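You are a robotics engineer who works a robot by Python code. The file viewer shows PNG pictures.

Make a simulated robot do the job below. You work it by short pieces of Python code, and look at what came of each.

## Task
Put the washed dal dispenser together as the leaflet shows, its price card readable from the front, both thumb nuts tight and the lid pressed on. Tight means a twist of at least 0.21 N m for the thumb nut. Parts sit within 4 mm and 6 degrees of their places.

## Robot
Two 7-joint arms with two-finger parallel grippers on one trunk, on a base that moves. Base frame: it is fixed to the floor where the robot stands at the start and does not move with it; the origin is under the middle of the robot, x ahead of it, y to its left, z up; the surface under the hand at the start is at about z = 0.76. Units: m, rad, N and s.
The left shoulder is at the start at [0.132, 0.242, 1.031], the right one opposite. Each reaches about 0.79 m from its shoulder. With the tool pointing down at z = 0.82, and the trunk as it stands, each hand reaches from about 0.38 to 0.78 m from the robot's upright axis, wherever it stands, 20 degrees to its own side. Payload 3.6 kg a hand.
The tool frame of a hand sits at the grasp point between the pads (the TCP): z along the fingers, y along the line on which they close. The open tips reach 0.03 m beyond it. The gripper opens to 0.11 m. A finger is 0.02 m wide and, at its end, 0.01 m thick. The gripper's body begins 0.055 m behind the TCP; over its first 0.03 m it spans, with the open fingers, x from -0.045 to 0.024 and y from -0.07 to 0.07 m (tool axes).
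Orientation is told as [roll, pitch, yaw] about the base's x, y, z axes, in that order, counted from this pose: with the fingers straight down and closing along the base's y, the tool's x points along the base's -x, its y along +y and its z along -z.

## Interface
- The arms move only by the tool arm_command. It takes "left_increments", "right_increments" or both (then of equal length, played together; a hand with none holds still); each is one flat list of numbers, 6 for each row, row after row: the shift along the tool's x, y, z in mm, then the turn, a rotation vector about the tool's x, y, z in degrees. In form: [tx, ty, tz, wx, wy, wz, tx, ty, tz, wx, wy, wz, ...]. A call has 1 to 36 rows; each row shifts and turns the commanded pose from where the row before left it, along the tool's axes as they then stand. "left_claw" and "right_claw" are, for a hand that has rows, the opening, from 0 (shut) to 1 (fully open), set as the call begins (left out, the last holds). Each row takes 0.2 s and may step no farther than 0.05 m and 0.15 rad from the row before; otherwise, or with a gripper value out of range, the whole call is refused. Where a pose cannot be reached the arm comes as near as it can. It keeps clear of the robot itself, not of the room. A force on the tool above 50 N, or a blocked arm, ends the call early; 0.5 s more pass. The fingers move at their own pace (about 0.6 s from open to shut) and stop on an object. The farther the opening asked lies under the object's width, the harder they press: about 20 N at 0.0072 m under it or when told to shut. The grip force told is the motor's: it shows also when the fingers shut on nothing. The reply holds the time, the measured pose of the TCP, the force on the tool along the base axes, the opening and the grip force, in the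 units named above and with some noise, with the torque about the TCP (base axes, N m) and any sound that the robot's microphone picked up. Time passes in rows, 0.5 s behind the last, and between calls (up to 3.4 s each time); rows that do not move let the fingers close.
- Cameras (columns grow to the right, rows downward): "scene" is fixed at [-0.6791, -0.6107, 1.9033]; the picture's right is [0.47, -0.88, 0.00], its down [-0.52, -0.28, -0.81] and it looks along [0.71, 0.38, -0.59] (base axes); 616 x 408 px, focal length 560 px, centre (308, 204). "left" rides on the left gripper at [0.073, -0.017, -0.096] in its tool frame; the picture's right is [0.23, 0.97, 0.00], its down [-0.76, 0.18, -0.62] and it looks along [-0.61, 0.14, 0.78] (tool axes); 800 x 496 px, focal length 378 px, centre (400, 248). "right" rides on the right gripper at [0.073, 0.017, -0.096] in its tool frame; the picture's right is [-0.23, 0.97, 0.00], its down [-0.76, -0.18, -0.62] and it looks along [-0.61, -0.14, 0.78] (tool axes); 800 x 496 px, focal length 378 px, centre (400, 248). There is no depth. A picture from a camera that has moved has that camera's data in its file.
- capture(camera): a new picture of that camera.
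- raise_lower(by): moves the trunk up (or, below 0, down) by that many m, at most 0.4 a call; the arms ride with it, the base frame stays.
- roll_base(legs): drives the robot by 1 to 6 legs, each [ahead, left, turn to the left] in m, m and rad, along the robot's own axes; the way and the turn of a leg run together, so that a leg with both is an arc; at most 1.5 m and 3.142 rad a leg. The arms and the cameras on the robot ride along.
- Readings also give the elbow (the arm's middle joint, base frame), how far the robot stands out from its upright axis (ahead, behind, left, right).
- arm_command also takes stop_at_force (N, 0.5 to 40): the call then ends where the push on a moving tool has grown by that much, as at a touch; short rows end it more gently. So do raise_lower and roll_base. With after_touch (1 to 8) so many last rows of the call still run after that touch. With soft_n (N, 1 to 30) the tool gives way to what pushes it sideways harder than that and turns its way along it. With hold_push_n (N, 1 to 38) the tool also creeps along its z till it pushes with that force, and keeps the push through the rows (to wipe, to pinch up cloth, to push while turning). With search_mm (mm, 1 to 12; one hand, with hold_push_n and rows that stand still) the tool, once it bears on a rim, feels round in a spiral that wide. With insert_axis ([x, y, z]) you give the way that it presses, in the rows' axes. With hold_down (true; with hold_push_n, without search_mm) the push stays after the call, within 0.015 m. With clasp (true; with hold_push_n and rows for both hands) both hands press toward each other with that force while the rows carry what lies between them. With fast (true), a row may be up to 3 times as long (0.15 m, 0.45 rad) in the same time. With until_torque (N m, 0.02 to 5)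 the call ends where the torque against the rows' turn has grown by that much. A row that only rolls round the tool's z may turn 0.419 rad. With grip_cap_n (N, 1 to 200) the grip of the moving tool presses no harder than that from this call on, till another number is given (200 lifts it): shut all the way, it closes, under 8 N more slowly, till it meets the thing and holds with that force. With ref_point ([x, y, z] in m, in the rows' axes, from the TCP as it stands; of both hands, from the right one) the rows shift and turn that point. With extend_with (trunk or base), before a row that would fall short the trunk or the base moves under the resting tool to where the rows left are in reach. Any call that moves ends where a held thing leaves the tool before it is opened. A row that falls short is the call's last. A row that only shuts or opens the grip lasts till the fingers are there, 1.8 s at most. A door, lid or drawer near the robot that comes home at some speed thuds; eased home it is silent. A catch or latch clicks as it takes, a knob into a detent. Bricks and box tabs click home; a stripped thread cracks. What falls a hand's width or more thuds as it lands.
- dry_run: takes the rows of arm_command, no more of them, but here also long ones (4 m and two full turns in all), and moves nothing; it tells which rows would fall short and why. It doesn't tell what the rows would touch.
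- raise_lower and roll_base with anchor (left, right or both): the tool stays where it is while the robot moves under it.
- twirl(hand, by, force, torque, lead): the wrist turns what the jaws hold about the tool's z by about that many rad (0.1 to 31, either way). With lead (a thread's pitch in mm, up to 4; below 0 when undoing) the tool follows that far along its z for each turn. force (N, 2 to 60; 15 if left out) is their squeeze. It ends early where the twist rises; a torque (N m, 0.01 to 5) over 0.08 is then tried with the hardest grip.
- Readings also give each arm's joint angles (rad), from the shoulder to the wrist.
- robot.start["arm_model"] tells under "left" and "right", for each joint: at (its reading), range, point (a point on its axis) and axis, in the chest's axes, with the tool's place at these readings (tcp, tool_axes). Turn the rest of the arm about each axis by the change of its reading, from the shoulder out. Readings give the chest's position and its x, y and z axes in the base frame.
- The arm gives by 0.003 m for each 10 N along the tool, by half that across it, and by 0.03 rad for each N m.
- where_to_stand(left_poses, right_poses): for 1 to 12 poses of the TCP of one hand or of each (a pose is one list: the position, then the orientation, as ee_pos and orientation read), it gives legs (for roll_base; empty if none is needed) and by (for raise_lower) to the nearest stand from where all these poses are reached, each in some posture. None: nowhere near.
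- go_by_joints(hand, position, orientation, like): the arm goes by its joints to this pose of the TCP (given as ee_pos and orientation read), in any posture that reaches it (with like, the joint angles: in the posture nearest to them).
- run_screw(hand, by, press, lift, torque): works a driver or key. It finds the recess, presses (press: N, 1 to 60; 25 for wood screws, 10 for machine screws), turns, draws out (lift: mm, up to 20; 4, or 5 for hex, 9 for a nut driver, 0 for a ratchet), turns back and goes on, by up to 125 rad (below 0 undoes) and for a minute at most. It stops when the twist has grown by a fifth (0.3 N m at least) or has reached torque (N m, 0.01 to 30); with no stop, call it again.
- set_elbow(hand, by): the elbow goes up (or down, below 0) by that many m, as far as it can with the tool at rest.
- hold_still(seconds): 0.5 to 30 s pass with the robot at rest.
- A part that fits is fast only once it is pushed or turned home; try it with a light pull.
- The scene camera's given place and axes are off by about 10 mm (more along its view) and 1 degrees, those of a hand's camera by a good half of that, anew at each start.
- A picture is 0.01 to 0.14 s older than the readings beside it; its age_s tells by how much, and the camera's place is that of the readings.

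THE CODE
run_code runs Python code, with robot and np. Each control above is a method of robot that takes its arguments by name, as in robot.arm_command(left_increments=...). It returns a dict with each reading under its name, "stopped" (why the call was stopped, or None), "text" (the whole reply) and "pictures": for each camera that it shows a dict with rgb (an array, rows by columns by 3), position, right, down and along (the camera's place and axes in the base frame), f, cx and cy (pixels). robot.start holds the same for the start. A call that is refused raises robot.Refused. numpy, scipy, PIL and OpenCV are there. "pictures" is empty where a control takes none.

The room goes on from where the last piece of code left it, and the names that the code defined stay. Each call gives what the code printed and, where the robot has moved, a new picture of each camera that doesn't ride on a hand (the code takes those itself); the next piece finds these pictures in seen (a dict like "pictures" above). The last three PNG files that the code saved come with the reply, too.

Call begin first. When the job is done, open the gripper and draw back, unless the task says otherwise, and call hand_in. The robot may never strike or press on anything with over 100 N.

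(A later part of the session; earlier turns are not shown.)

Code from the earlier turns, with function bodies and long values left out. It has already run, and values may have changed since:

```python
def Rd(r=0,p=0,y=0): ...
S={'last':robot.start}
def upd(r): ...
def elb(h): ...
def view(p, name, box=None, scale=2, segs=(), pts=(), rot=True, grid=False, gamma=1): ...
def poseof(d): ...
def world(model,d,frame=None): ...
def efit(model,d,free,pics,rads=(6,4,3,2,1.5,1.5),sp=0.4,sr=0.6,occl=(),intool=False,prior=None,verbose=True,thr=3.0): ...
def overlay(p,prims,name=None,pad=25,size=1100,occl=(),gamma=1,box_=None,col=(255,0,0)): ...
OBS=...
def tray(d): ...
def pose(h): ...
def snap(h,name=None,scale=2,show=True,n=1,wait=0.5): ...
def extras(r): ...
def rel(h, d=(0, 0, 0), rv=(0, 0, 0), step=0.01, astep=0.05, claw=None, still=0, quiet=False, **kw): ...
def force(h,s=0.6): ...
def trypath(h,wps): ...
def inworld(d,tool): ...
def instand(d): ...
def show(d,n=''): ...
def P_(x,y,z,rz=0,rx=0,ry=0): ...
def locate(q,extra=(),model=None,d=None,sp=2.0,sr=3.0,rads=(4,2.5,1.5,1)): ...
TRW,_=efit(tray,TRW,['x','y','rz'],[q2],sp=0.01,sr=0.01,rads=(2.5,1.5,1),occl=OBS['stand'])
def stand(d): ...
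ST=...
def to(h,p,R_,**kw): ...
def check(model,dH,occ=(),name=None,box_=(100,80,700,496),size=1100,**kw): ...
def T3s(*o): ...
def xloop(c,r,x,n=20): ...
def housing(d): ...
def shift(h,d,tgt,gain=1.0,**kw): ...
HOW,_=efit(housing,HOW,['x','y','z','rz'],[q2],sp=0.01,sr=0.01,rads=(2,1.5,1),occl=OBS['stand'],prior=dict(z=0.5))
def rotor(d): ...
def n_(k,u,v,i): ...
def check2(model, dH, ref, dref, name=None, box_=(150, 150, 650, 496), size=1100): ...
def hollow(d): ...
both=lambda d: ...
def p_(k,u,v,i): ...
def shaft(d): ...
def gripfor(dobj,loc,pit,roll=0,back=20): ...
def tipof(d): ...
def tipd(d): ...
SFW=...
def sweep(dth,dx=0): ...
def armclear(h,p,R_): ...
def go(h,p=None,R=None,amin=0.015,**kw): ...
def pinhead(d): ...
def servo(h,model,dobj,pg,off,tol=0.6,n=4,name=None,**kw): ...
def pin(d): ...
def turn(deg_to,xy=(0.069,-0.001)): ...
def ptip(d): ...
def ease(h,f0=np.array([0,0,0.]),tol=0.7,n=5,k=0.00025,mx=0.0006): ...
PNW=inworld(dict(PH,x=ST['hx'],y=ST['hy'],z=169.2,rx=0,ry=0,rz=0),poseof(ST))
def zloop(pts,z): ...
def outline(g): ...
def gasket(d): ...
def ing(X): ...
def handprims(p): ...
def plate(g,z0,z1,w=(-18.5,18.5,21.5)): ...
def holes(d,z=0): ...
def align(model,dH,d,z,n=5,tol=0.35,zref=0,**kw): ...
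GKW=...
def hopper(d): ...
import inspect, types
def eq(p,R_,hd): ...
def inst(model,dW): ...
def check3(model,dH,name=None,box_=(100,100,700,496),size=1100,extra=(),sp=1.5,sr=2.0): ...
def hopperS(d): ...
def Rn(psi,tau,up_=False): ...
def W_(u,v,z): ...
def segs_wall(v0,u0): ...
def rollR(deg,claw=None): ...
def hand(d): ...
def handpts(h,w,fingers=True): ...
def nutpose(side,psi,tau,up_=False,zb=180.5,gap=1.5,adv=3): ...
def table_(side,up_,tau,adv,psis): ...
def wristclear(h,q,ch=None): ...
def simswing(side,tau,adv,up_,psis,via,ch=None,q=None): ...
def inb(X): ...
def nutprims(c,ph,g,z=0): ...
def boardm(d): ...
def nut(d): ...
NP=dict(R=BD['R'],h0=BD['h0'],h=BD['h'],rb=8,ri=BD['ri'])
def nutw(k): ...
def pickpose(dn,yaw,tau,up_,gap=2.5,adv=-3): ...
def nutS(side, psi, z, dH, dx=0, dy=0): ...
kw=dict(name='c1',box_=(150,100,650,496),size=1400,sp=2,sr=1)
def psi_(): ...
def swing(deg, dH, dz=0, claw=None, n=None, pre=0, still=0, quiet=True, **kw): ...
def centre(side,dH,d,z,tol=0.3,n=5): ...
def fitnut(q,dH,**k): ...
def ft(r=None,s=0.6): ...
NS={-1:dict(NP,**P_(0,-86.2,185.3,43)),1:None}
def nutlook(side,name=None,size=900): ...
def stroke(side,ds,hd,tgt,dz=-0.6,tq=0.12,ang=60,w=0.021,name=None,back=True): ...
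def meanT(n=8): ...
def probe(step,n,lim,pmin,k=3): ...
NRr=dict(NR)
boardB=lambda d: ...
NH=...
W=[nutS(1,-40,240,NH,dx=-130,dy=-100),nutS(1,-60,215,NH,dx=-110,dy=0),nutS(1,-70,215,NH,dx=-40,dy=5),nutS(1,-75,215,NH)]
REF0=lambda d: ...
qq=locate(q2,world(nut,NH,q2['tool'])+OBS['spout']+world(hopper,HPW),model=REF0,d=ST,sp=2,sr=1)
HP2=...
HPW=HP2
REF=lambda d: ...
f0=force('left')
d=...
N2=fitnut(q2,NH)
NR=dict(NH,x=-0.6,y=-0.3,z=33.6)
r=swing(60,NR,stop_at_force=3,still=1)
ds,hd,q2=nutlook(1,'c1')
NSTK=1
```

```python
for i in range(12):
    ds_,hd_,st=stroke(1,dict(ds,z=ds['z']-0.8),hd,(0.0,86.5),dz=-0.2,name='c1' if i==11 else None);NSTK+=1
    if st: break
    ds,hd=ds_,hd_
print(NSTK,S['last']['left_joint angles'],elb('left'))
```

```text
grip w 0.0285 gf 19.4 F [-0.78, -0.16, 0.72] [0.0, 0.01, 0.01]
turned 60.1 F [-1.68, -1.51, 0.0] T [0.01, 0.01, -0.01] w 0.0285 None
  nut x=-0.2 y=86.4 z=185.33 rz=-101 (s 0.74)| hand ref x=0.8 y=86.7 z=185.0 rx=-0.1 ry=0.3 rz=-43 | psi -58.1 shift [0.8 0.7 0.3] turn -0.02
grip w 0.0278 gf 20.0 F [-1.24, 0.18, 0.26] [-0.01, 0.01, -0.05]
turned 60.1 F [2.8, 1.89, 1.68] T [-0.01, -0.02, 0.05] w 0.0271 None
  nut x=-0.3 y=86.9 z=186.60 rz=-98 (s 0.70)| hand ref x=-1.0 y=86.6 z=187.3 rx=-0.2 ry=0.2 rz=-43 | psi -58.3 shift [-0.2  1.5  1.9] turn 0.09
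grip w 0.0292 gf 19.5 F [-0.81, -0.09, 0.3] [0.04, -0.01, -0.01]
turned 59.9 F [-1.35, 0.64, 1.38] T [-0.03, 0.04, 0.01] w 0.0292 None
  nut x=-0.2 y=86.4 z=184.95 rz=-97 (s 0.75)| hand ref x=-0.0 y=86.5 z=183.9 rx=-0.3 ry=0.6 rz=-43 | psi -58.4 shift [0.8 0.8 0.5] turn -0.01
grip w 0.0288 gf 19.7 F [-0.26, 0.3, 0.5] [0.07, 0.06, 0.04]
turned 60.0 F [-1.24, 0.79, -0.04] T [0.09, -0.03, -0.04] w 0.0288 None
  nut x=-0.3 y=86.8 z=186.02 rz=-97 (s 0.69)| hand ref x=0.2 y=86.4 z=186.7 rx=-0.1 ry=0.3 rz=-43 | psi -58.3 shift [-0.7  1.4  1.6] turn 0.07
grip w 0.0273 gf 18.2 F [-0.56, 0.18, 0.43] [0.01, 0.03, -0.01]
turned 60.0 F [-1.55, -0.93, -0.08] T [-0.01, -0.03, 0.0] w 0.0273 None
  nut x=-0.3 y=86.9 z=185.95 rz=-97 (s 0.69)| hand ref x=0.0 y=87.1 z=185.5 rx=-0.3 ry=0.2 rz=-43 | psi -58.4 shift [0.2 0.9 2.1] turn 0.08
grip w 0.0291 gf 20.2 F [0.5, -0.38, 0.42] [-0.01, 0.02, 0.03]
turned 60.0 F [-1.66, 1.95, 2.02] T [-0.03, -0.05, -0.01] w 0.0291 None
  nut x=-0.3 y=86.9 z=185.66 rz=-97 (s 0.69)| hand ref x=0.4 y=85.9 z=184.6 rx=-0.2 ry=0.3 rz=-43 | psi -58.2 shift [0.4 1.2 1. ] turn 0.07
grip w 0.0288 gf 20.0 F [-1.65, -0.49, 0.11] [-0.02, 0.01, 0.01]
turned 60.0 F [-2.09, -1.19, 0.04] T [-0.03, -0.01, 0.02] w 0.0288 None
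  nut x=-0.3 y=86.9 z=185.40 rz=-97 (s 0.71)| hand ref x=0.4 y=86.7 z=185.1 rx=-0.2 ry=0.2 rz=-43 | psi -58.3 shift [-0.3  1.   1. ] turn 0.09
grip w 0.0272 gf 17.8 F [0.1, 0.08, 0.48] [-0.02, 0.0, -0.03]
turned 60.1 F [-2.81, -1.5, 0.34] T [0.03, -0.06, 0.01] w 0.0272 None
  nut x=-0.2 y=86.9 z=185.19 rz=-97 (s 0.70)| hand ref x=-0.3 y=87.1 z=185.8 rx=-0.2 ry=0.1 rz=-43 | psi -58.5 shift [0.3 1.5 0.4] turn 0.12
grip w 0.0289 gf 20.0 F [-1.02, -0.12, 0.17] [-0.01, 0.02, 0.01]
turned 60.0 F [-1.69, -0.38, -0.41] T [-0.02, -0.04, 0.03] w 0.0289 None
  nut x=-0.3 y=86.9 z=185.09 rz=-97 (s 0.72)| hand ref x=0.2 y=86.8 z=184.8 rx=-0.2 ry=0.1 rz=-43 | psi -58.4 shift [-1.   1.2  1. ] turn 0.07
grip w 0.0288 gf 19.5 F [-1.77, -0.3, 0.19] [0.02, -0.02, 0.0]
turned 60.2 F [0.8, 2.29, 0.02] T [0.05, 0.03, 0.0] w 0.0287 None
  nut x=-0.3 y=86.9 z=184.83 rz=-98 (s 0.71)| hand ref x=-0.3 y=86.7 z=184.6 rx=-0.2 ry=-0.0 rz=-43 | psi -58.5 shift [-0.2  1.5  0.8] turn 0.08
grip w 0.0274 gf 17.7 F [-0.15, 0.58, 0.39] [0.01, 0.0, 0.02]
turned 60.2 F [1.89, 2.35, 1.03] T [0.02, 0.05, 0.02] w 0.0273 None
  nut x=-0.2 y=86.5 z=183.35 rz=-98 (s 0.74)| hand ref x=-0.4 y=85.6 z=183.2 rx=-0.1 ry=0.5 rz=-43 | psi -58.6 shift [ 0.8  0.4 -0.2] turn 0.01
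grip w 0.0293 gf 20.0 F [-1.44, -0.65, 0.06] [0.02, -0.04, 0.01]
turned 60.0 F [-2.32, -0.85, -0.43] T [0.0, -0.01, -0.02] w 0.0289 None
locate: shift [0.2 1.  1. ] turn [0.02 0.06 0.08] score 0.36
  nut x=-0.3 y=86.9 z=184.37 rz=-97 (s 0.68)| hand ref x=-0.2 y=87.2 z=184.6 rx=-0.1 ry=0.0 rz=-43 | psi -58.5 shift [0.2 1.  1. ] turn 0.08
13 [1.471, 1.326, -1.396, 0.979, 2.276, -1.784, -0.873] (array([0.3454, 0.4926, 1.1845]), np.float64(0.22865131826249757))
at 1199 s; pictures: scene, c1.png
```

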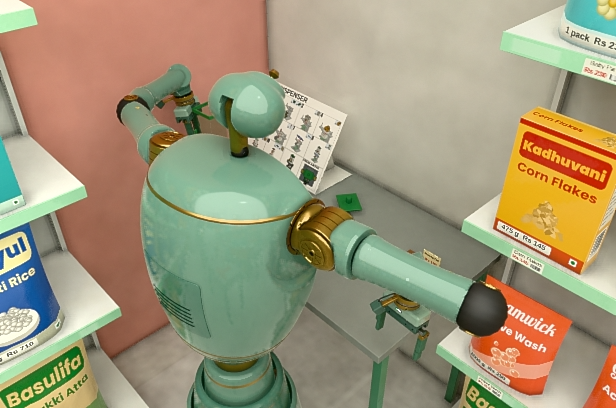

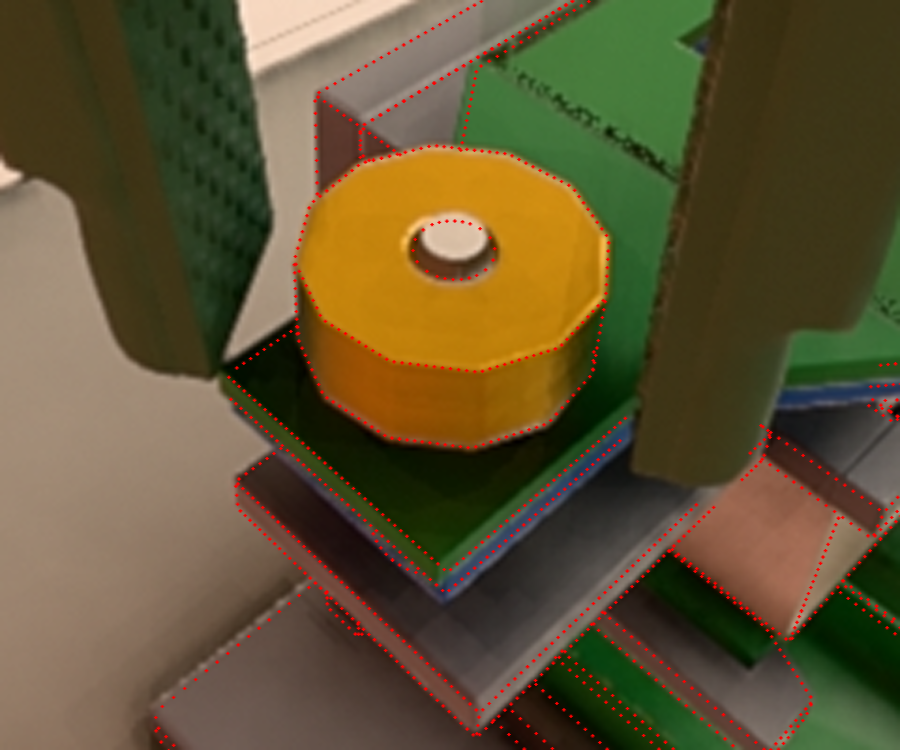

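```python
for i in range(16):
    ds_,hd_,st=stroke(1,dict(ds,z=max(ds['z']-0.8,181.6)),hd,(0.0,86.5),dz=-0.2);NSTK+=1
    if st: break
    ds,hd=ds_,hd_
print(NSTK,psi_())
if st: t=probe(-2,3,0.13,-119)
q=snap('left',n=2);view(q,'c1',(280,200,520,400),scale=4)
```

```text
grip w 0.0290 gf 20.1 F [-0.95, 0.13, 0.17] [-0.01, 0.02, 0.03]
turned 60.1 F [-1.9, 0.93, 1.33] T [-0.03, -0.01, -0.01] w 0.029 None
  nut x=-0.3 y=86.9 z=184.24 rz=-97 (s 0.68)| hand ref x=0.4 y=86.1 z=184.1 rx=-0.1 ry=0.3 rz=-43 | psi -58.6 shift [-0.1  1.   1.3] turn 0.09
grip w 0.0274 gf 17.2 F [-2.45, -1.39, 0.81] [0.03, 0.01, -0.01]
turned 59.9 F [-4.77, -2.67, -0.12] T [-0.03, -0.02, 0.01] w 0.0274 None
  nut x=-0.2 y=86.9 z=184.01 rz=-97 (s 0.69)| hand ref x=-0.1 y=86.5 z=184.2 rx=-0.1 ry=-0.0 rz=-43 | psi -58.7 shift [0.3 1.3 0.9] turn 0.13
grip w 0.0292 gf 19.7 F [0.71, -0.36, 0.66] [-0.02, 0.01, -0.01]
turned 59.6 F [-3.22, -3.14, 0.2] T [-0.13, 0.0, 0.01] w 0.029 None
  nut x=-0.3 y=86.9 z=183.80 rz=-94 (s 0.69)| hand ref x=0.1 y=86.1 z=182.9 rx=-0.2 ry=0.2 rz=-43 | psi -58.6 shift [0.3 1.6 1.8] turn 0.10
grip w 0.0293 gf 16.1 F [-0.83, -0.29, 0.3] [0.0, 0.0, -0.04]
turned 60.4 F [-2.62, 0.84, 0.17] T [0.0, -0.06, 0.03] w 0.0292 None
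  nut x=-0.3 y=87.0 z=183.64 rz=-95 (s 0.70)| hand ref x=0.5 y=86.6 z=182.8 rx=-0.3 ry=0.1 rz=-43 | psi -58.6 shift [-0.1  1.5  1.3] turn 0.11
grip w 0.0274 gf 17.5 F [-0.77, -0.6, -0.02] [-0.04, 0.14, 0.02]
turned 60.4 F [0.62, 2.72, -0.32] T [-0.03, -0.02, 0.04] w 0.0274 None
  nut x=-0.3 y=87.0 z=183.37 rz=-96 (s 0.70)| hand ref x=0.2 y=87.2 z=183.1 rx=-0.3 ry=0.1 rz=-44 | psi -59.0 shift [0.6 1.  0.7] turn 0.08
grip w 0.0292 gf 19.1 F [-1.06, -0.1, 0.91] [0.01, 0.0, -0.01]
turned 60.0 F [-2.67, 2.25, 1.05] T [-0.03, -0.01, 0.04] w 0.0292 None
  nut x=-0.3 y=87.0 z=183.26 rz=-96 (s 0.69)| hand ref x=0.1 y=86.2 z=183.3 rx=-0.1 ry=0.4 rz=-44 | psi -58.9 shift [0.4 1.3 1.2] turn 0.09
grip w 0.0289 gf 16.4 F [-0.58, 0.1, 0.41] [0.01, -0.02, -0.02]
turned 59.7 F [-0.97, 0.4, 0.69] T [-0.01, -0.05, -0.01] w 0.0289 None
  nut x=-0.3 y=86.9 z=182.98 rz=-96 (s 0.69)| hand ref x=1.0 y=87.1 z=181.9 rx=-0.4 ry=-0.1 rz=-43 | psi -58.6 shift [-0.6  0.6  1.7] turn 0.08
grip w 0.0273 gf 17.5 F [1.56, 0.09, 0.19] [-0.04, -0.03, 0.01]
turned 60.0 F [5.13, 2.53, 0.27] T [0.05, -0.1, 0.05] w 0.0273 None
  nut x=-0.3 y=86.9 z=182.79 rz=-96 (s 0.70)| hand ref x=0.1 y=85.9 z=183.9 rx=-0.1 ry=0.0 rz=-44 | psi -58.9 shift [0.1 0.7 1. ] turn 0.08
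grip w 0.0292 gf 20.2 F [0.66, 0.42, 0.19] [0.04, -0.03, 0.05]
turned 60.2 F [2.01, 1.68, 0.21] T [0.03, -0.02, 0.01] w 0.0292 None
  nut x=-0.3 y=87.0 z=182.64 rz=-97 (s 0.73)| hand ref x=0.1 y=86.2 z=181.7 rx=-0.2 ry=0.2 rz=-44 | psi -59.1 shift [0.2 2.2 0.8] turn 0.12
grip w 0.0291 gf 16.0 F [1.15, 0.45, 0.26] [-0.03, 0.02, 0.01]
turned 59.7 F [-1.92, -1.1, 0.41] T [0.01, 0.0, 0.0] w 0.029 None
  nut x=-0.3 y=86.9 z=182.26 rz=-97 (s 0.71)| hand ref x=-1.1 y=85.7 z=181.3 rx=0.0 ry=0.1 rz=-44 | psi -59.0 shift [-0.2  1.4  1.9] turn 0.01
grip w 0.0275 gf 18.1 F [-0.9, 0.16, -0.04] [0.01, -0.05, 0.01]
turned 60.1 F [-2.87, 0.56, 0.37] T [-0.01, -0.02, 0.08] w 0.0275 None
  nut x=-0.3 y=86.9 z=182.23 rz=-96 (s 0.71)| hand ref x=0.7 y=86.8 z=182.6 rx=-0.1 ry=0.1 rz=-44 | psi -59.1 shift [0.3 0.5 1.3] turn 0.07
grip w 0.0290 gf 19.8 F [-1.15, -0.2, 0.22] [-0.02, -0.04, -0.01]
turned 16.6 F [-1.9, 0.1, 0.4] T [-0.07, 0.04, -0.1] w 0.0274 stopped in row 5 (left hand): the torque grew by the amount asked; the commanded pose is now the measured one
25 -75.85934551210542
psi -77.5 w 0.0274  F [-1.84 -0.94  0.4 ] T tcp [ 0.043 -0.01   0.043] T about nut [ 0.068 -0.053  0.054]
psi -79.7 w 0.0274  F [-2.13 -0.85 -0.26] T tcp [ 0.02  -0.017  0.043] T about nut [ 0.038 -0.065  0.056]
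psi -81.5 w 0.0274  F [-2.22 -0.26  0.05] T tcp [0.04  0.007 0.067] T about nut [ 0.046 -0.045  0.08 ]
at 1303 s; pictures: scene, c1.png
```

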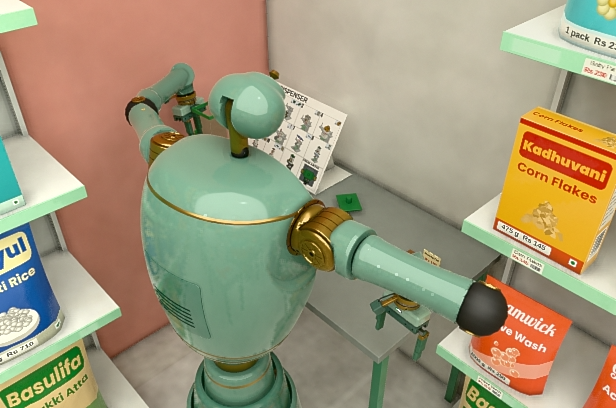

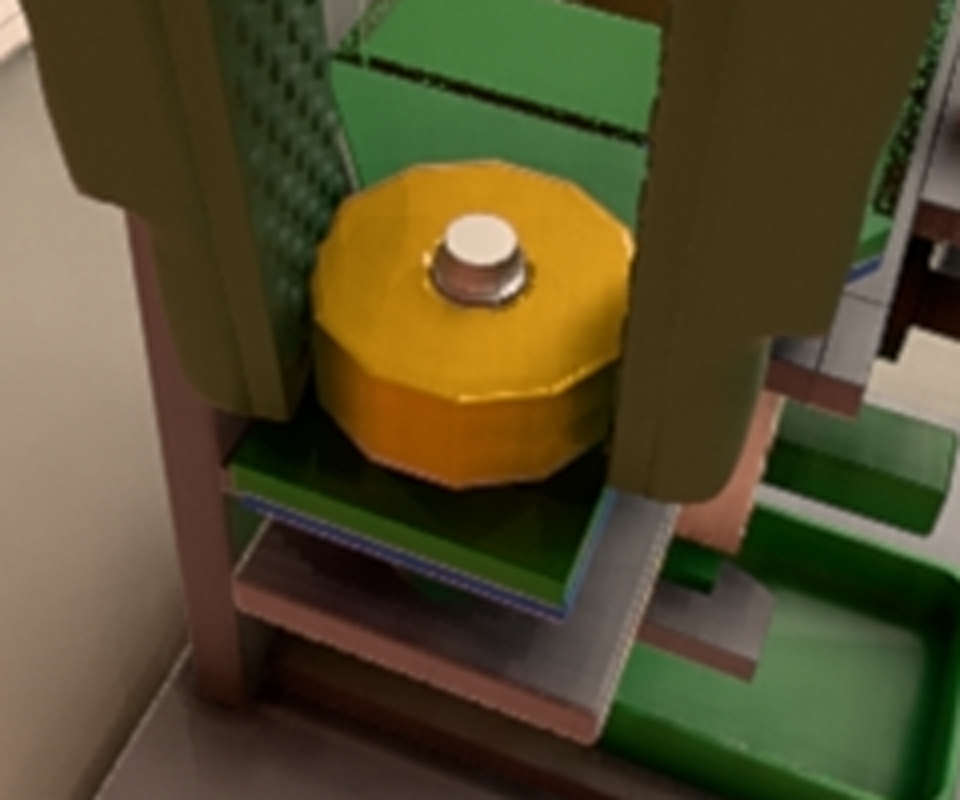

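```python
def regrip(side,psi0,tgt,zt,w=0.021,name=None):
    swing(0,NR,claw=0.039,n=1,still=1)
    r=swing(psi0-psi_(),NR,stop_at_force=3,still=1);assert not r['stopped'],r['stopped']
    ds,hd,q2=nutlook(side,name)
    e=np.array([tgt[0]-hd['x'],tgt[1]-hd['y'],zt-hd['z']]);e[np.abs(e)<0.4]=0;assert np.abs(e).max()<3.5,e
    if e.any(): rel('left',poseof(ST)[1]@(e*[0.7,0.7,0.8])/1000,still=1,quiet=True,stop_at_force=3)
    r=swing(0,NR,claw=w,n=1,still=2);print('grip w %.4f gf %.1f F'%(r['left_grip_width'],r['left_grasp_force']),r.get('left_mean force'),r['left_torque'])
    return ds,hd
t=probe(-6,7,0.26,-120)
if t is None: ds,hd=regrip(1,-58,(0,86.5),182,name='c1')
```

```text
psi -87.5 w 0.0274  F [-1.54 -2.58 -0.04] T tcp [-0.007 -0.043  0.07 ] T about nut [ 0.052 -0.079  0.075]
psi -93.7 w 0.0274  F [-2.13 -0.26 -0.04] T tcp [0.01  0.003 0.057] T about nut [ 0.016 -0.046  0.068]
psi -99.2 w 0.0274  F [-1.45 -0.32  0.99] T tcp [0.023 0.003 0.083] T about nut [ 0.036 -0.033  0.09 ]
psi -105.5 w 0.0274  F [-1.63  0.07  1.31] T tcp [-0.017 -0.007  0.077] T about nut [-0.012 -0.049  0.085]
psi -111.3 w 0.0274  F [-1.38 -0.24  0.9 ] T tcp [-0.023 -0.013  0.083] T about nut [-0.014 -0.049  0.089]
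psi -117.2 w 0.0274  F [-2.12  1.31  1.02] T tcp [0.07  0.053 0.103] T about nut [ 0.044 -0.     0.118]
end of swing
locate: shift [0.4 0.5 0.8] turn [0.05 0.1  0.08] score 0.37
  nut x=-0.2 y=86.9 z=182.16 rz=-109 (s 0.71)| hand ref x=0.3 y=86.3 z=182.4 rx=-0.1 ry=0.1 rz=-42 | psi -57.9 shift [0.4 0.5 0.8] turn 0.08
grip w 0.0288 gf 20.0 F [0.79, 0.09, 0.92] [-0.01, -0.02, -0.01]
at 1321 s; pictures: scene, c1.png
```

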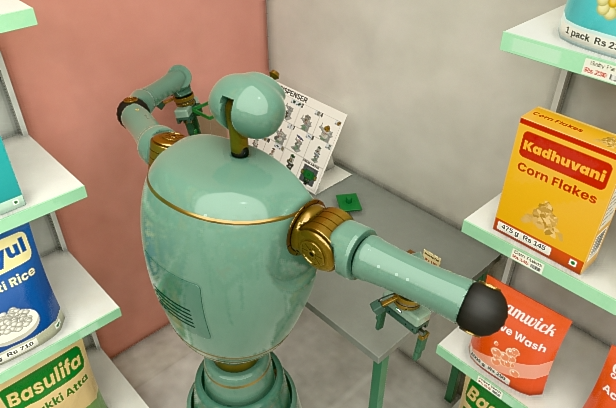

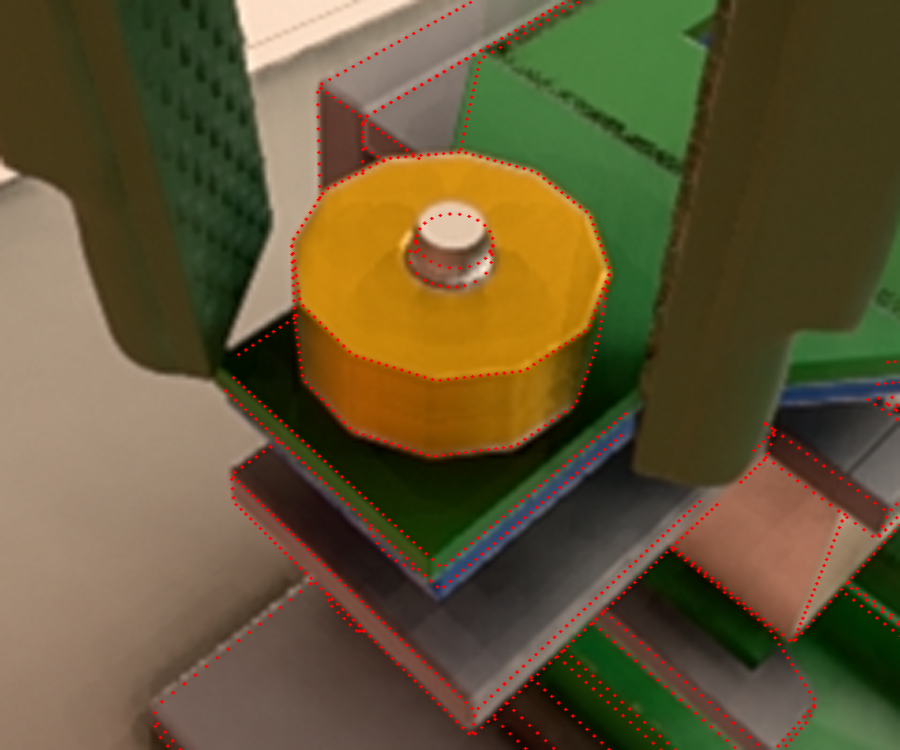

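```python
for k in range(2):
    t=probe(-10,7,0.26,-120)
    if t is None: ds,hd=regrip(1,-58,(0,86.5),182,name='c1')
    else: break
```

```text
psi -68.1 w 0.0278  F [-1.29  0.11 -0.1 ] T tcp [ 0.     0.06  -0.067] T about nut [-0.003  0.03  -0.059]
psi -77.5 w 0.0273  F [-0.8  -2.29  0.55] T tcp [-0.03   0.03   0.107] T about nut [0.026 0.011 0.11 ]
psi -87.7 w 0.0272  F [-0.73 -0.59  0.78] T tcp [-0.02   0.01   0.083] T about nut [-0.002 -0.008  0.087]
psi -97.4 w 0.0272  F [-1.32 -0.39  1.03] T tcp [-0.02  0.03  0.12] T about nut [-0.005 -0.003  0.126]
psi -107.4 w 0.0273  F [-1.5   0.07  0.99] T tcp [-0.013  0.007  0.17 ] T about nut [-0.01  -0.031  0.178]
psi -117.3 w 0.0273  F [-2.22  1.95  1.01] T tcp [-0.01   0.023  0.14 ] T about nut [-0.051 -0.032  0.158]
end of swing
locate: shift [1.1 0.7 1.1] turn [0.07 0.08 0.07] score 0.35
  nut x=-0.2 y=86.9 z=182.05 rz=-124 (s 0.71)| hand ref x=0.4 y=86.0 z=181.9 rx=-0.2 ry=-0.2 rz=-43 | psi -58.0 shift [1.1 0.7 1.1] turn 0.07
grip w 0.0290 gf 19.9 F [-0.93, -0.55, 0.0] [-0.01, -0.06, -0.02]
psi -68.0 w 0.0279  F [2.25 1.34 1.1 ] T tcp [-0.     0.013 -0.007] T about nut [-0.024  0.066 -0.022]
psi -77.4 w 0.0276  F [1.8  1.6  0.05] T tcp [ 0.06 -0.03  0.16] T about nut [0.024 0.011 0.15 ]
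psi -87.3 w 0.0283  F [0.81 0.02 0.04] T tcp [-0.03  -0.033  0.163] T about nut [-0.03  -0.015  0.159]
psi -97.5 w 0.0291  F [-2.3   0.01  1.31] T tcp [0.003 0.    0.09 ] T about nut [ 0.01  -0.057  0.103]
psi -107.7 w 0.0292  F [-1.46  0.12  1.01] T tcp [0.037 0.097 0.037] T about nut [0.039 0.059 0.044]
psi -118.1 w 0.0286  F [-0.7   0.14  1.03] T tcp [ 0.007  0.033 -0.063] T about nut [ 0.008  0.013 -0.06 ]
end of swing
locate: shift [-0.8  1.1  1.1] turn [0.01 0.11 0.09] score 0.35
  nut x=-0.2 y=86.9 z=182.11 rz=-133 (s 0.72)| hand ref x=-0.6 y=86.3 z=182.1 rx=-0.2 ry=0.3 rz=-43 | psi -57.9 shift [-0.8  1.1  1.1] turn 0.09
grip w 0.0294 gf 16.1 F [-0.61, 0.04, 0.67] [-0.02, 0.02, -0.01]
at 1360 s; pictures: scene, c1.png
```

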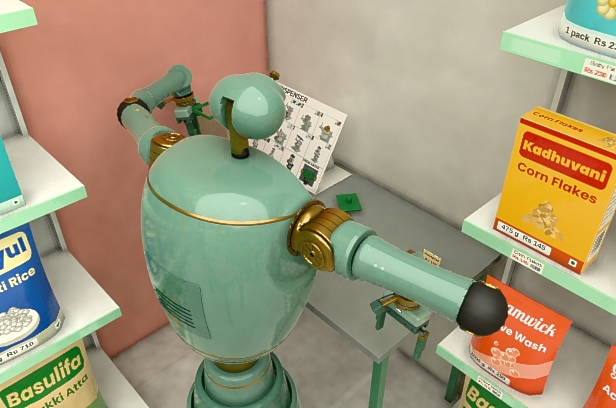

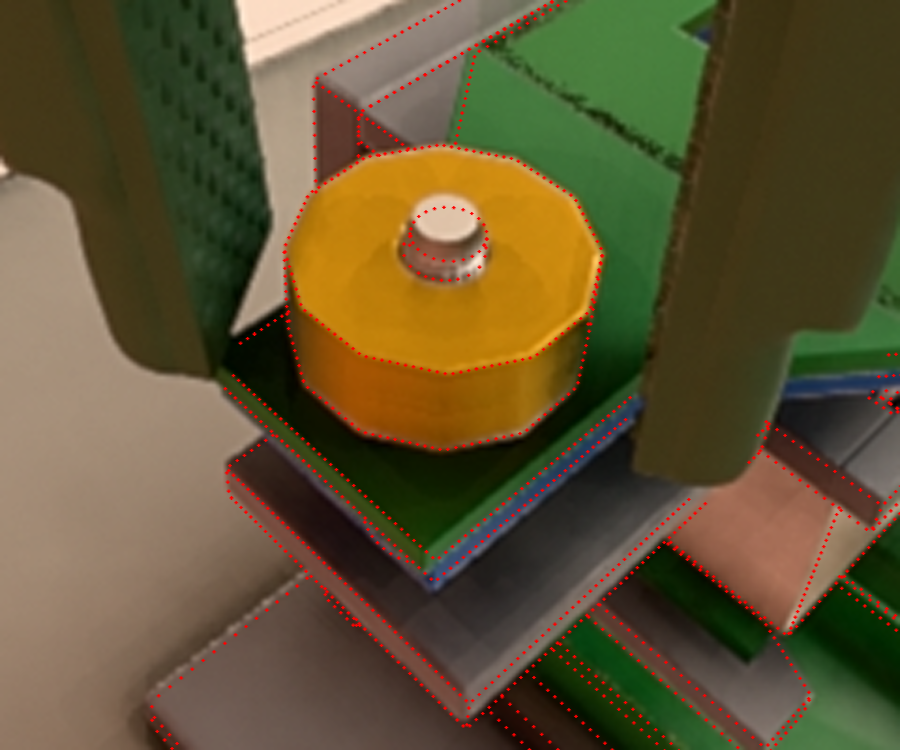

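```python
swing(0,NR,claw=0.039,n=1,still=1)
r=swing(-80-psi_(),NR,stop_at_force=3,still=1);assert not r['stopped']
r=swing(0,NR,claw=0.0,n=1,still=5,grip_cap_n=60);print('w %.4f gf %.1f'%(r['left_grip_width'],r['left_grasp_force']),r.get('left_mean force'),r['left_torque']);extras(r)
def series(r,n=4):
    T=[r['left_torque'][2]];Wd=[r['left_grip_width']]
    for i in range(n):
        r=upd(robot.hold_still(seconds=0.5));T.append(r['left_torque'][2]);Wd.append(r['left_grip_width'])
    print('psi %.1f'%psi_(),'Tz',T,'w',Wd[0],Wd[-1],'gf',r['left_grasp_force'],'F',r['left_mean force'])
for i in range(4):
    r=swing(-4,NR,n=1,stop_at_force=10);series(r)
```

```text
w 0.0273 gf 19.5 [-1.01, -0.36, 0.03] [-0.06, 0.03, -0.04]
psi -83.5 Tz [0.34, 0.21, 0.17, 0.11, 0.1] w 0.0274 0.0273 gf 20.5 F [-1.29, -0.54, 0.06]
psi -87.7 Tz [0.37, 0.22, 0.16, 0.12, 0.13] w 0.0273 0.0273 gf 20.2 F [-2.0, -0.09, 0.0]
psi -91.4 Tz [0.33, 0.26, 0.16, 0.14, 0.1] w 0.0273 0.0273 gf 19.8 F [-2.09, -0.6, 0.09]
psi -95.6 Tz [0.44, 0.24, 0.2, 0.14, 0.16] w 0.0273 0.0273 gf 19.9 F [1.28, 1.43, -0.41]
at 1374 s; pictures: scene
```

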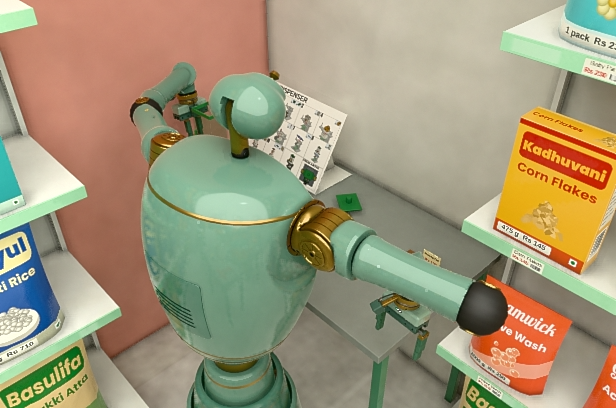

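```python
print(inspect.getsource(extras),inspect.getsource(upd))
r=swing(0,NR,claw=0.039,n=1,still=1,grip_cap_n=200);print(r['text'])
r=swing(-58-psi_(),NR,stop_at_force=3,still=1);assert not r['stopped']
ds,hd,q2=nutlook(1,'c1')
```

```text
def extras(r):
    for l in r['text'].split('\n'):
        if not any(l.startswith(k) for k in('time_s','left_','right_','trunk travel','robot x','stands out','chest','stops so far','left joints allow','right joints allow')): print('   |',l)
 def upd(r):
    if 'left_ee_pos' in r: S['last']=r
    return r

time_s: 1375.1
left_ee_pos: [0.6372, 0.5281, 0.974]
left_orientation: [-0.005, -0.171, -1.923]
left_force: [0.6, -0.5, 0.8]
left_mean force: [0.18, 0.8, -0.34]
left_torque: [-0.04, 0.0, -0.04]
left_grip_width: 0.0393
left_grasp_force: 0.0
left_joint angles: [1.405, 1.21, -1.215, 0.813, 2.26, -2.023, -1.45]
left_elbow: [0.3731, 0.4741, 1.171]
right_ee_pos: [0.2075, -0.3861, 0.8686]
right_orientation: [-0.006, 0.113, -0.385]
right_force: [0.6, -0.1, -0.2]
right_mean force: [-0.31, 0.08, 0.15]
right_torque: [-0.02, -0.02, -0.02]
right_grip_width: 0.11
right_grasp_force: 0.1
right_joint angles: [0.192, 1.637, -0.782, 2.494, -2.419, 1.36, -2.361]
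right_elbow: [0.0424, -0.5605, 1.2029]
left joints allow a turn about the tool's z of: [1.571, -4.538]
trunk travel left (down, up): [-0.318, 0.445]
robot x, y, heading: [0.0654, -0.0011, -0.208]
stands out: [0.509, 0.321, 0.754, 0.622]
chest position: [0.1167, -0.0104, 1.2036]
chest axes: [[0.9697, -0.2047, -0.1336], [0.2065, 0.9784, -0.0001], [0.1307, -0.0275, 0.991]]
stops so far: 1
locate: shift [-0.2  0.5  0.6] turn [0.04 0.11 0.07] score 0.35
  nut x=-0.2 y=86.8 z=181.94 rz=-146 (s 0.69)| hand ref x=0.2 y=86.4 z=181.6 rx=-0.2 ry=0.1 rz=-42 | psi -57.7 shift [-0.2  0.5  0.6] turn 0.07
at 1378 s; pictures: scene, c1.png
```

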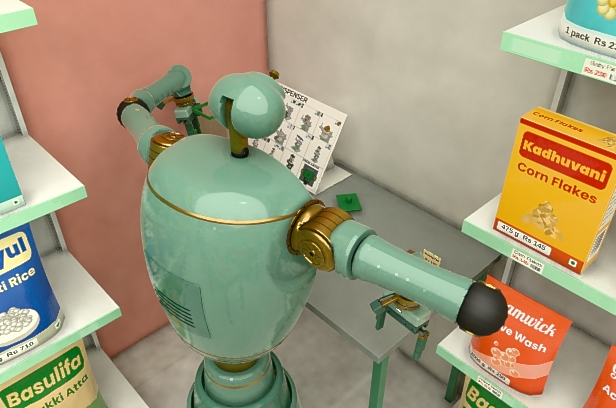

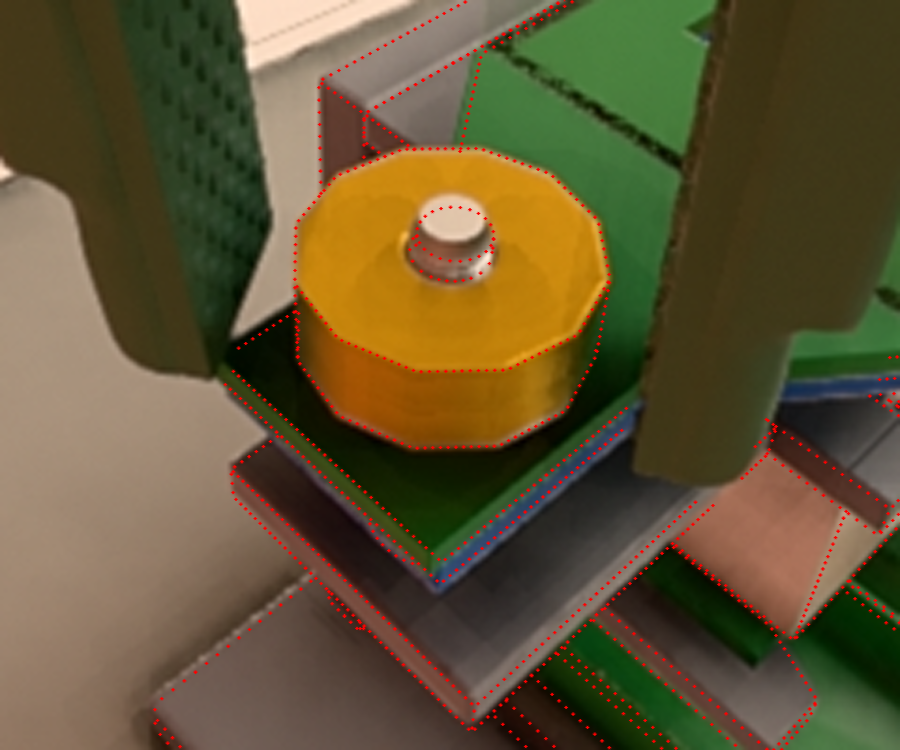

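```python
NRl=dict(NR)
OBS['nutL']=world(nut,inworld(dict(NS[1],z=180.6),poseof(ST)))
r=swing(-12,NR,stop_at_force=3);assert not r['stopped']
r=rel('left',(0,0,0.033),step=0.006,stop_at_force=3);assert not r['stopped']
go('left',*W[2],quiet=True,step=0.01,stop_at_force=3,minc=6)
go('left',*W[1],quiet=True,step=0.015)
go('left',*W[0],quiet=True)
go('left',*nutS(1,-35,260,NRl,dx=-130,dy=-260),quiet=True)
NR=dict(NRr)
go('left',(0.57,0.20,1.03),Rd(0,-25,5),quiet=True)
r=upd(robot.raise_lower(by=0.05,anchor='left'));extras(r);print(r['stopped'],r['chest position'])
turn(-6)
p,R_=nutS(-1,55,205,NR)
trypath('left',[(p+[-0.02,-0.05,0.01],R_),(p,R_),nutS(-1,85,182,NR),nutS(-1,28,182,NR)])
```

```text
left t 1380.5 pos [0.6358, 0.5291, 1.007] rpy [ -0.3  -9.7 -83.9] F [-0.6, 0.3, -0.5] T [-0.01, 0.0, -0.01] w 0.0393 gf 0.0 stopped: None
None [0.1029, -0.007, 1.2522]
{'left': (np.float64(0.193), np.float64(0.369), np.float64(0.067)), 'right': (np.float64(0.145), np.float64(0.109), np.float64(0.088))}
[0.0692, -0.0003, -0.107] None [0.5471 0.2492 1.0325] (array([0.324 , 0.4847, 1.1853]), np.float64(0.21265791714008056)) (array([ 0.0918, -0.5616,  1.2397]), np.float64(0.2797455934149712))
[0.564 0.298 1.008] ok True min clear 0.209 margin 0.31 elbow [0.332 0.475 1.174] [ 1.18  1.06 -1.26  2.09  1.49 -2.12  2.49]
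[0.584 0.348 0.998] ok True min clear 0.196 margin 0.47 elbow [0.31  0.491 1.179] [ 1.13  1.14 -1.22  1.99  1.37 -1.91  2.25]
[0.589 0.344 0.975] ok True min clear 0.203 margin 0.11 elbow [0.353 0.453 1.164] [ 1.19  0.96 -1.3   1.76  1.62 -2.26  2.89]
[0.581 0.353 0.975] ok True min clear 0.163 margin 0.21 elbow [0.27  0.515 1.19 ] [ 1.02  1.29 -1.21  2.02  1.17 -1.39  1.61]
at 1397 s; pictures: scene
```

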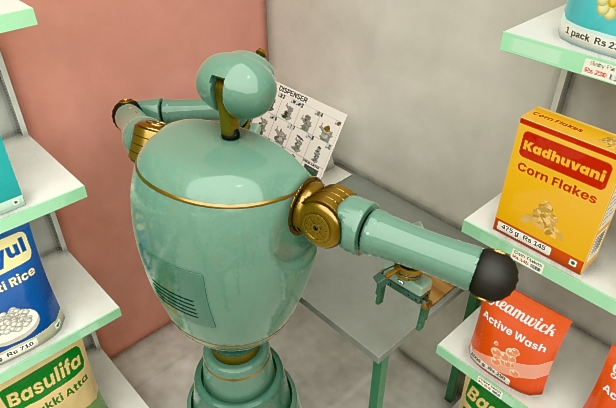

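```python
go('left',p+[-0.02,-0.05,0.01],R_,quiet=True,claw=0.4)
go('left',p,R_,step=0.012,minc=5,quiet=True,stop_at_force=3)
ds,hd,q2=nutlook(-1)
r=shift('left',hd,(0,-86.5,190),stop_at_force=3);assert not r['stopped']
r=swing(87-psi_(),NR,stop_at_force=3,still=1);assert not r['stopped'];print(r['left_joint angles'])
ds,hd,q2=nutlook(-1)
r=shift('left',hd,(0.1,-87.0,181.5),stop_at_force=3);assert not r['stopped']
ds,hd,q2=nutlook(-1,'c1')
r=shift('left',hd,(0.1,-87.0,181.2),gain=0.7,stop_at_force=3)
r=swing(0,NR,claw=0.0,n=1,still=5);print('w %.4f gf %.1f'%(r['left_grip_width'],r['left_grasp_force']),r.get('left_mean force'),r['left_torque']);extras(r)
```

```text
nut x=-0.4 y=-86.3 z=180.12 rz=57 (s 0.61)| hand ref x=-1.8 y=-86.2 z=205.2 rx=0.1 ry=0.2 rz=70 | psi 54.9 shift [-0.8 -0.2  0.1] turn -0.04
[1.21, 0.951, -1.292, 1.759, 1.679, -2.309, 2.948]
  nut x=-0.1 y=-86.5 z=180.75 rz=59 (s 0.55)| hand ref x=0.9 y=-87.7 z=191.6 rx=0.3 ry=0.3 rz=102 | psi 87.0 shift [ 0.2 -1.1  0.7] turn 0.01
locate: shift [-0.6 -1.   1.1] turn [-0.07  0.02 -0.04] score 0.30
  nut x=-0.3 y=-86.5 z=181.12 rz=56 (s 0.51)| hand ref x=-0.4 y=-87.6 z=180.5 rx=0.2 ry=0.4 rz=102 | psi 86.9 shift [-0.6 -1.   1.1] turn -0.04
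w 0.0284 gf 19.3 [-0.45, 0.14, -0.19] [-0.01, 0.02, 0.06]
at 1410 s; pictures: scene, c1.png
```

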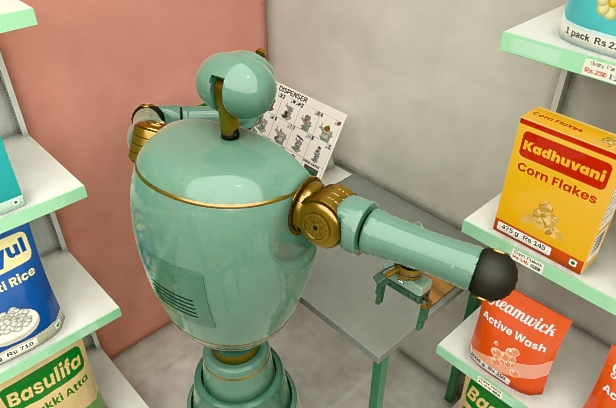

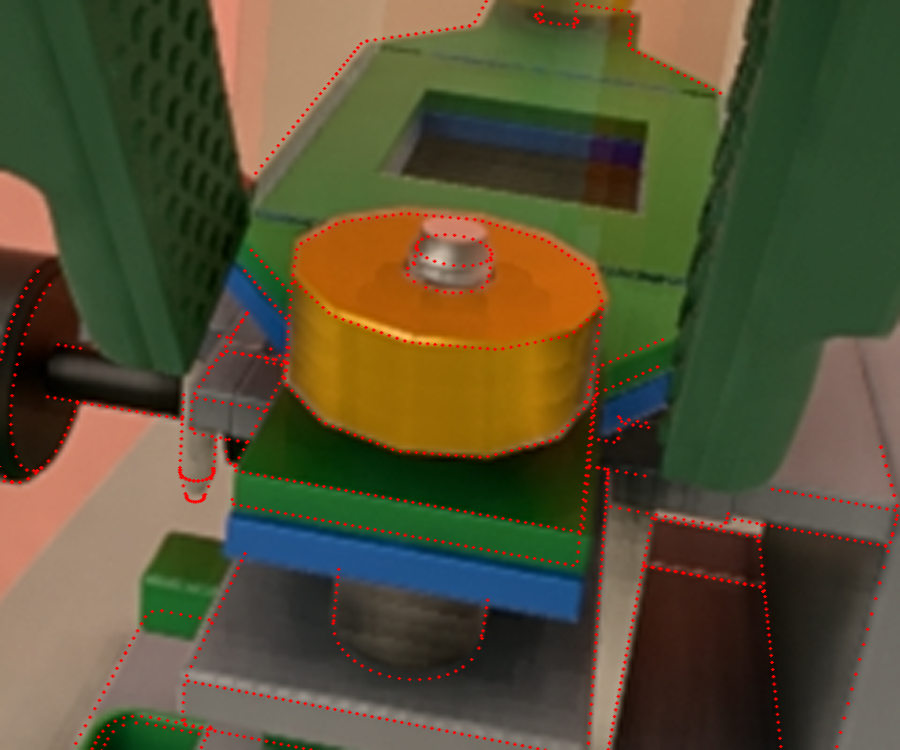

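```python
def tn(r):
    p,R_=pose('left');t,Rh=poseof(NR);c=p+R_@(t+Rh[:,2]*0.01)
    return (np.array(r['left_torque'])+np.cross(p-c,np.array(r['left_force'])))[2]
def tighten(pmin,lim=0.31,step=-5):
    L=[]
    while psi_()+step>=pmin:
        r=swing(step,NR,n=1,stop_at_force=12);extras(r);t=tn(r);L.append(t)
        r2=upd(robot.hold_still(seconds=0.5));extras(r2)
        print('psi %.1f twist %.2f (raw %.2f) then %.2f w %.4f F'%(psi_(),t,r['left_torque'][2],tn(r2),r['left_grip_width']),r['left_force'],r['stopped'] or '')
        if r['stopped'] or (len(L)>=3 and np.mean(L[-3:])>lim) or t>0.45: return L
    return None
L=tighten(27);print(L)
```

```text
psi 82.2 twist 0.12 (raw 0.09) then 0.12 w 0.0284 F [2.3, -0.5, -0.8] 
psi 77.2 twist 0.15 (raw 0.12) then 0.08 w 0.0284 F [2.1, -1.3, -0.7] 
psi 72.6 twist 0.15 (raw 0.14) then 0.12 w 0.0284 F [1.3, 0.7, -0.5] 
psi 67.3 twist 0.24 (raw 0.21) then 0.15 w 0.0284 F [1.8, -1.9, -0.8] 
psi 62.6 twist 0.18 (raw 0.16) then 0.16 w 0.0284 F [1.5, -0.8, -0.4] 
psi 57.4 twist 0.21 (raw 0.18) then 0.14 w 0.0283 F [1.4, -1.6, -0.8] 
psi 52.4 twist 0.26 (raw 0.22) then 0.15 w 0.0282 F [3.3, -1.6, -1.4] 
psi 47.3 twist 0.28 (raw 0.25) then 0.14 w 0.0282 F [1.4, -1.9, 0.4] 
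psi 42.4 twist 0.24 (raw 0.20) then 0.13 w 0.0288 F [3.9, -1.9, 0.0] 
psi 37.6 twist 0.21 (raw 0.18) then 0.12 w 0.0289 F [4.1, -1.2, -0.1] 
psi 32.4 twist 0.23 (raw 0.20) then 0.13 w 0.0293 F [2.1, -1.9, -0.5] 
psi 27.4 twist 0.16 (raw 0.13) then 0.15 w 0.0294 F [1.6, -2.3, 0.5] 
None
at 1424 s; pictures: scene
```

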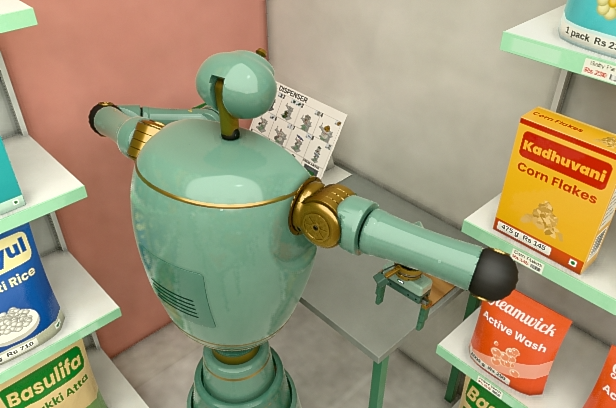

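```python
ds,hd=regrip(-1,52,(0.0,-86.4),180.8,w=0.0,name='c1')
r=upd(robot.hold_still(seconds=0.5));print(r['left_grip_width'],r['left_grasp_force'])
L=tighten(27,step=-4);print(L)
```

```text
locate: shift [ 0.1 -0.   0.5] turn [ 0.02 -0.04 -0.03] score 0.33
  nut x=-0.4 y=-86.3 z=180.25 rz=73 (s 0.58)| hand ref x=-0.1 y=-85.1 z=179.9 rx=0.2 ry=0.0 rz=67 | psi 51.8 shift [ 0.1 -0.   0.5] turn -0.03
grip w 0.0270 gf 20.2 F [0.21, 0.3, 0.37] [-0.01, -0.01, -0.02]
0.027 20.1
psi 48.1 twist 0.20 (raw 0.19) then 0.14 w 0.0270 F [1.1, -0.6, 0.4] 
psi 43.9 twist 0.33 (raw 0.29) then 0.19 w 0.0270 F [2.3, -2.8, -0.1] 
psi 40.0 twist 0.35 (raw 0.31) then 0.17 w 0.0270 F [2.6, -2.7, 0.7] 
psi 36.2 twist 0.24 (raw 0.23) then 0.14 w 0.0270 F [1.4, -0.8, -0.1] 
psi 32.1 twist 0.32 (raw 0.31) then 0.19 w 0.0270 F [0.4, -0.5, 0.5] 
psi 28.1 twist 0.33 (raw 0.31) then 0.21 w 0.0270 F [1.5, -1.1, 0.1] 
None
at 1437 s; pictures: scene, c1.png
```

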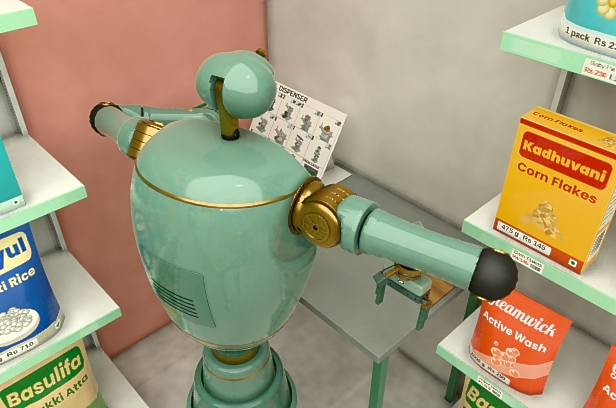

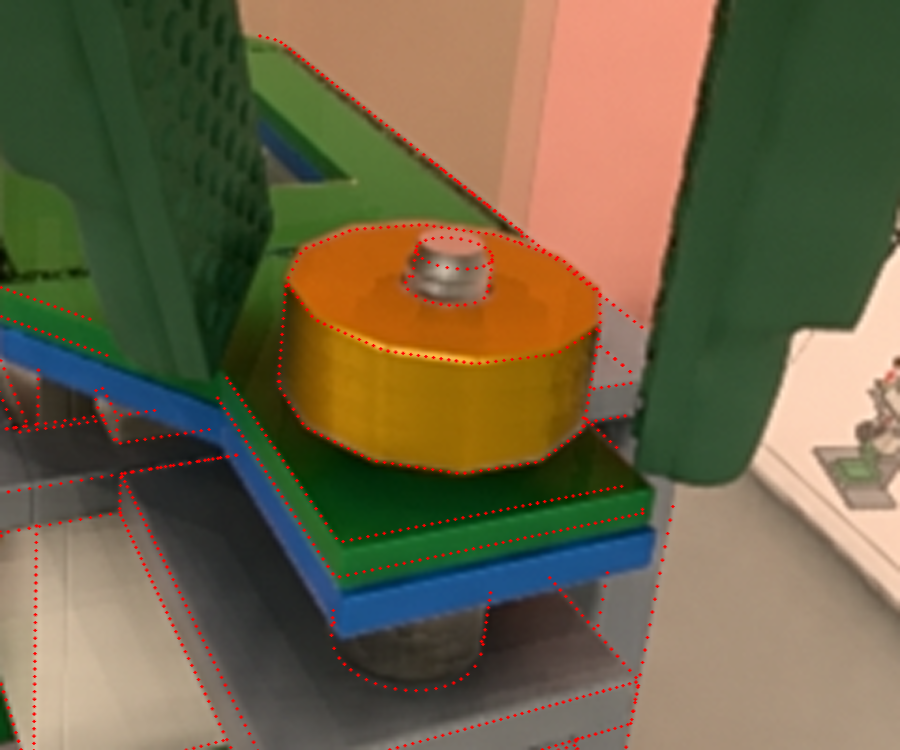

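```python
ds,hd=regrip(-1,73,(0.0,-86.7),181.0,w=0.0)
r=upd(robot.hold_still(seconds=0.5));print(r['left_grip_width'],r['left_grasp_force'])
L=tighten(56,step=-4,lim=0.37);print(L)
swing(0,NR,claw=0.044,n=1,still=1)
r=swing(73-psi_(),NR,stop_at_force=3,still=1)
ds,hd,q2=nutlook(-1,'c1')
```

```text
nut x=-0.0 y=-86.6 z=180.31 rz=80 (s 0.51)| hand ref x=0.6 y=-85.8 z=181.1 rx=0.2 ry=0.1 rz=88 | psi 72.6 shift [ 0.1 -0.   1.2] turn 0.02
grip w 0.0274 gf 20.0 F [-0.98, 1.04, 0.61] [0.09, 0.0, 0.05]
0.0274 19.9
psi 69.2 twist 0.27 (raw 0.28) then 0.18 w 0.0274 F [-1.1, -0.3, 1.3] 
psi 65.1 twist 0.39 (raw 0.37) then 0.22 w 0.0274 F [2.5, 0.1, -0.9] 
psi 61.2 twist 0.27 (raw 0.26) then 0.19 w 0.0274 F [1.7, 0.0, 0.3] 
psi 57.0 twist 0.27 (raw 0.27) then 0.16 w 0.0278 F [1.3, 0.8, -0.4] 
None
locate: shift [ 0.6 -0.3  0.7] turn [ 0.01 -0.03  0.02] score 0.31
  nut x=-0.1 y=-86.6 z=180.26 rz=69 (s 0.49)| hand ref x=-0.0 y=-87.6 z=180.5 rx=0.3 ry=0.1 rz=88 | psi 72.8 shift [ 0.6 -0.3  0.7] turn 0.02
at 1450 s; pictures: scene, c1.png
```

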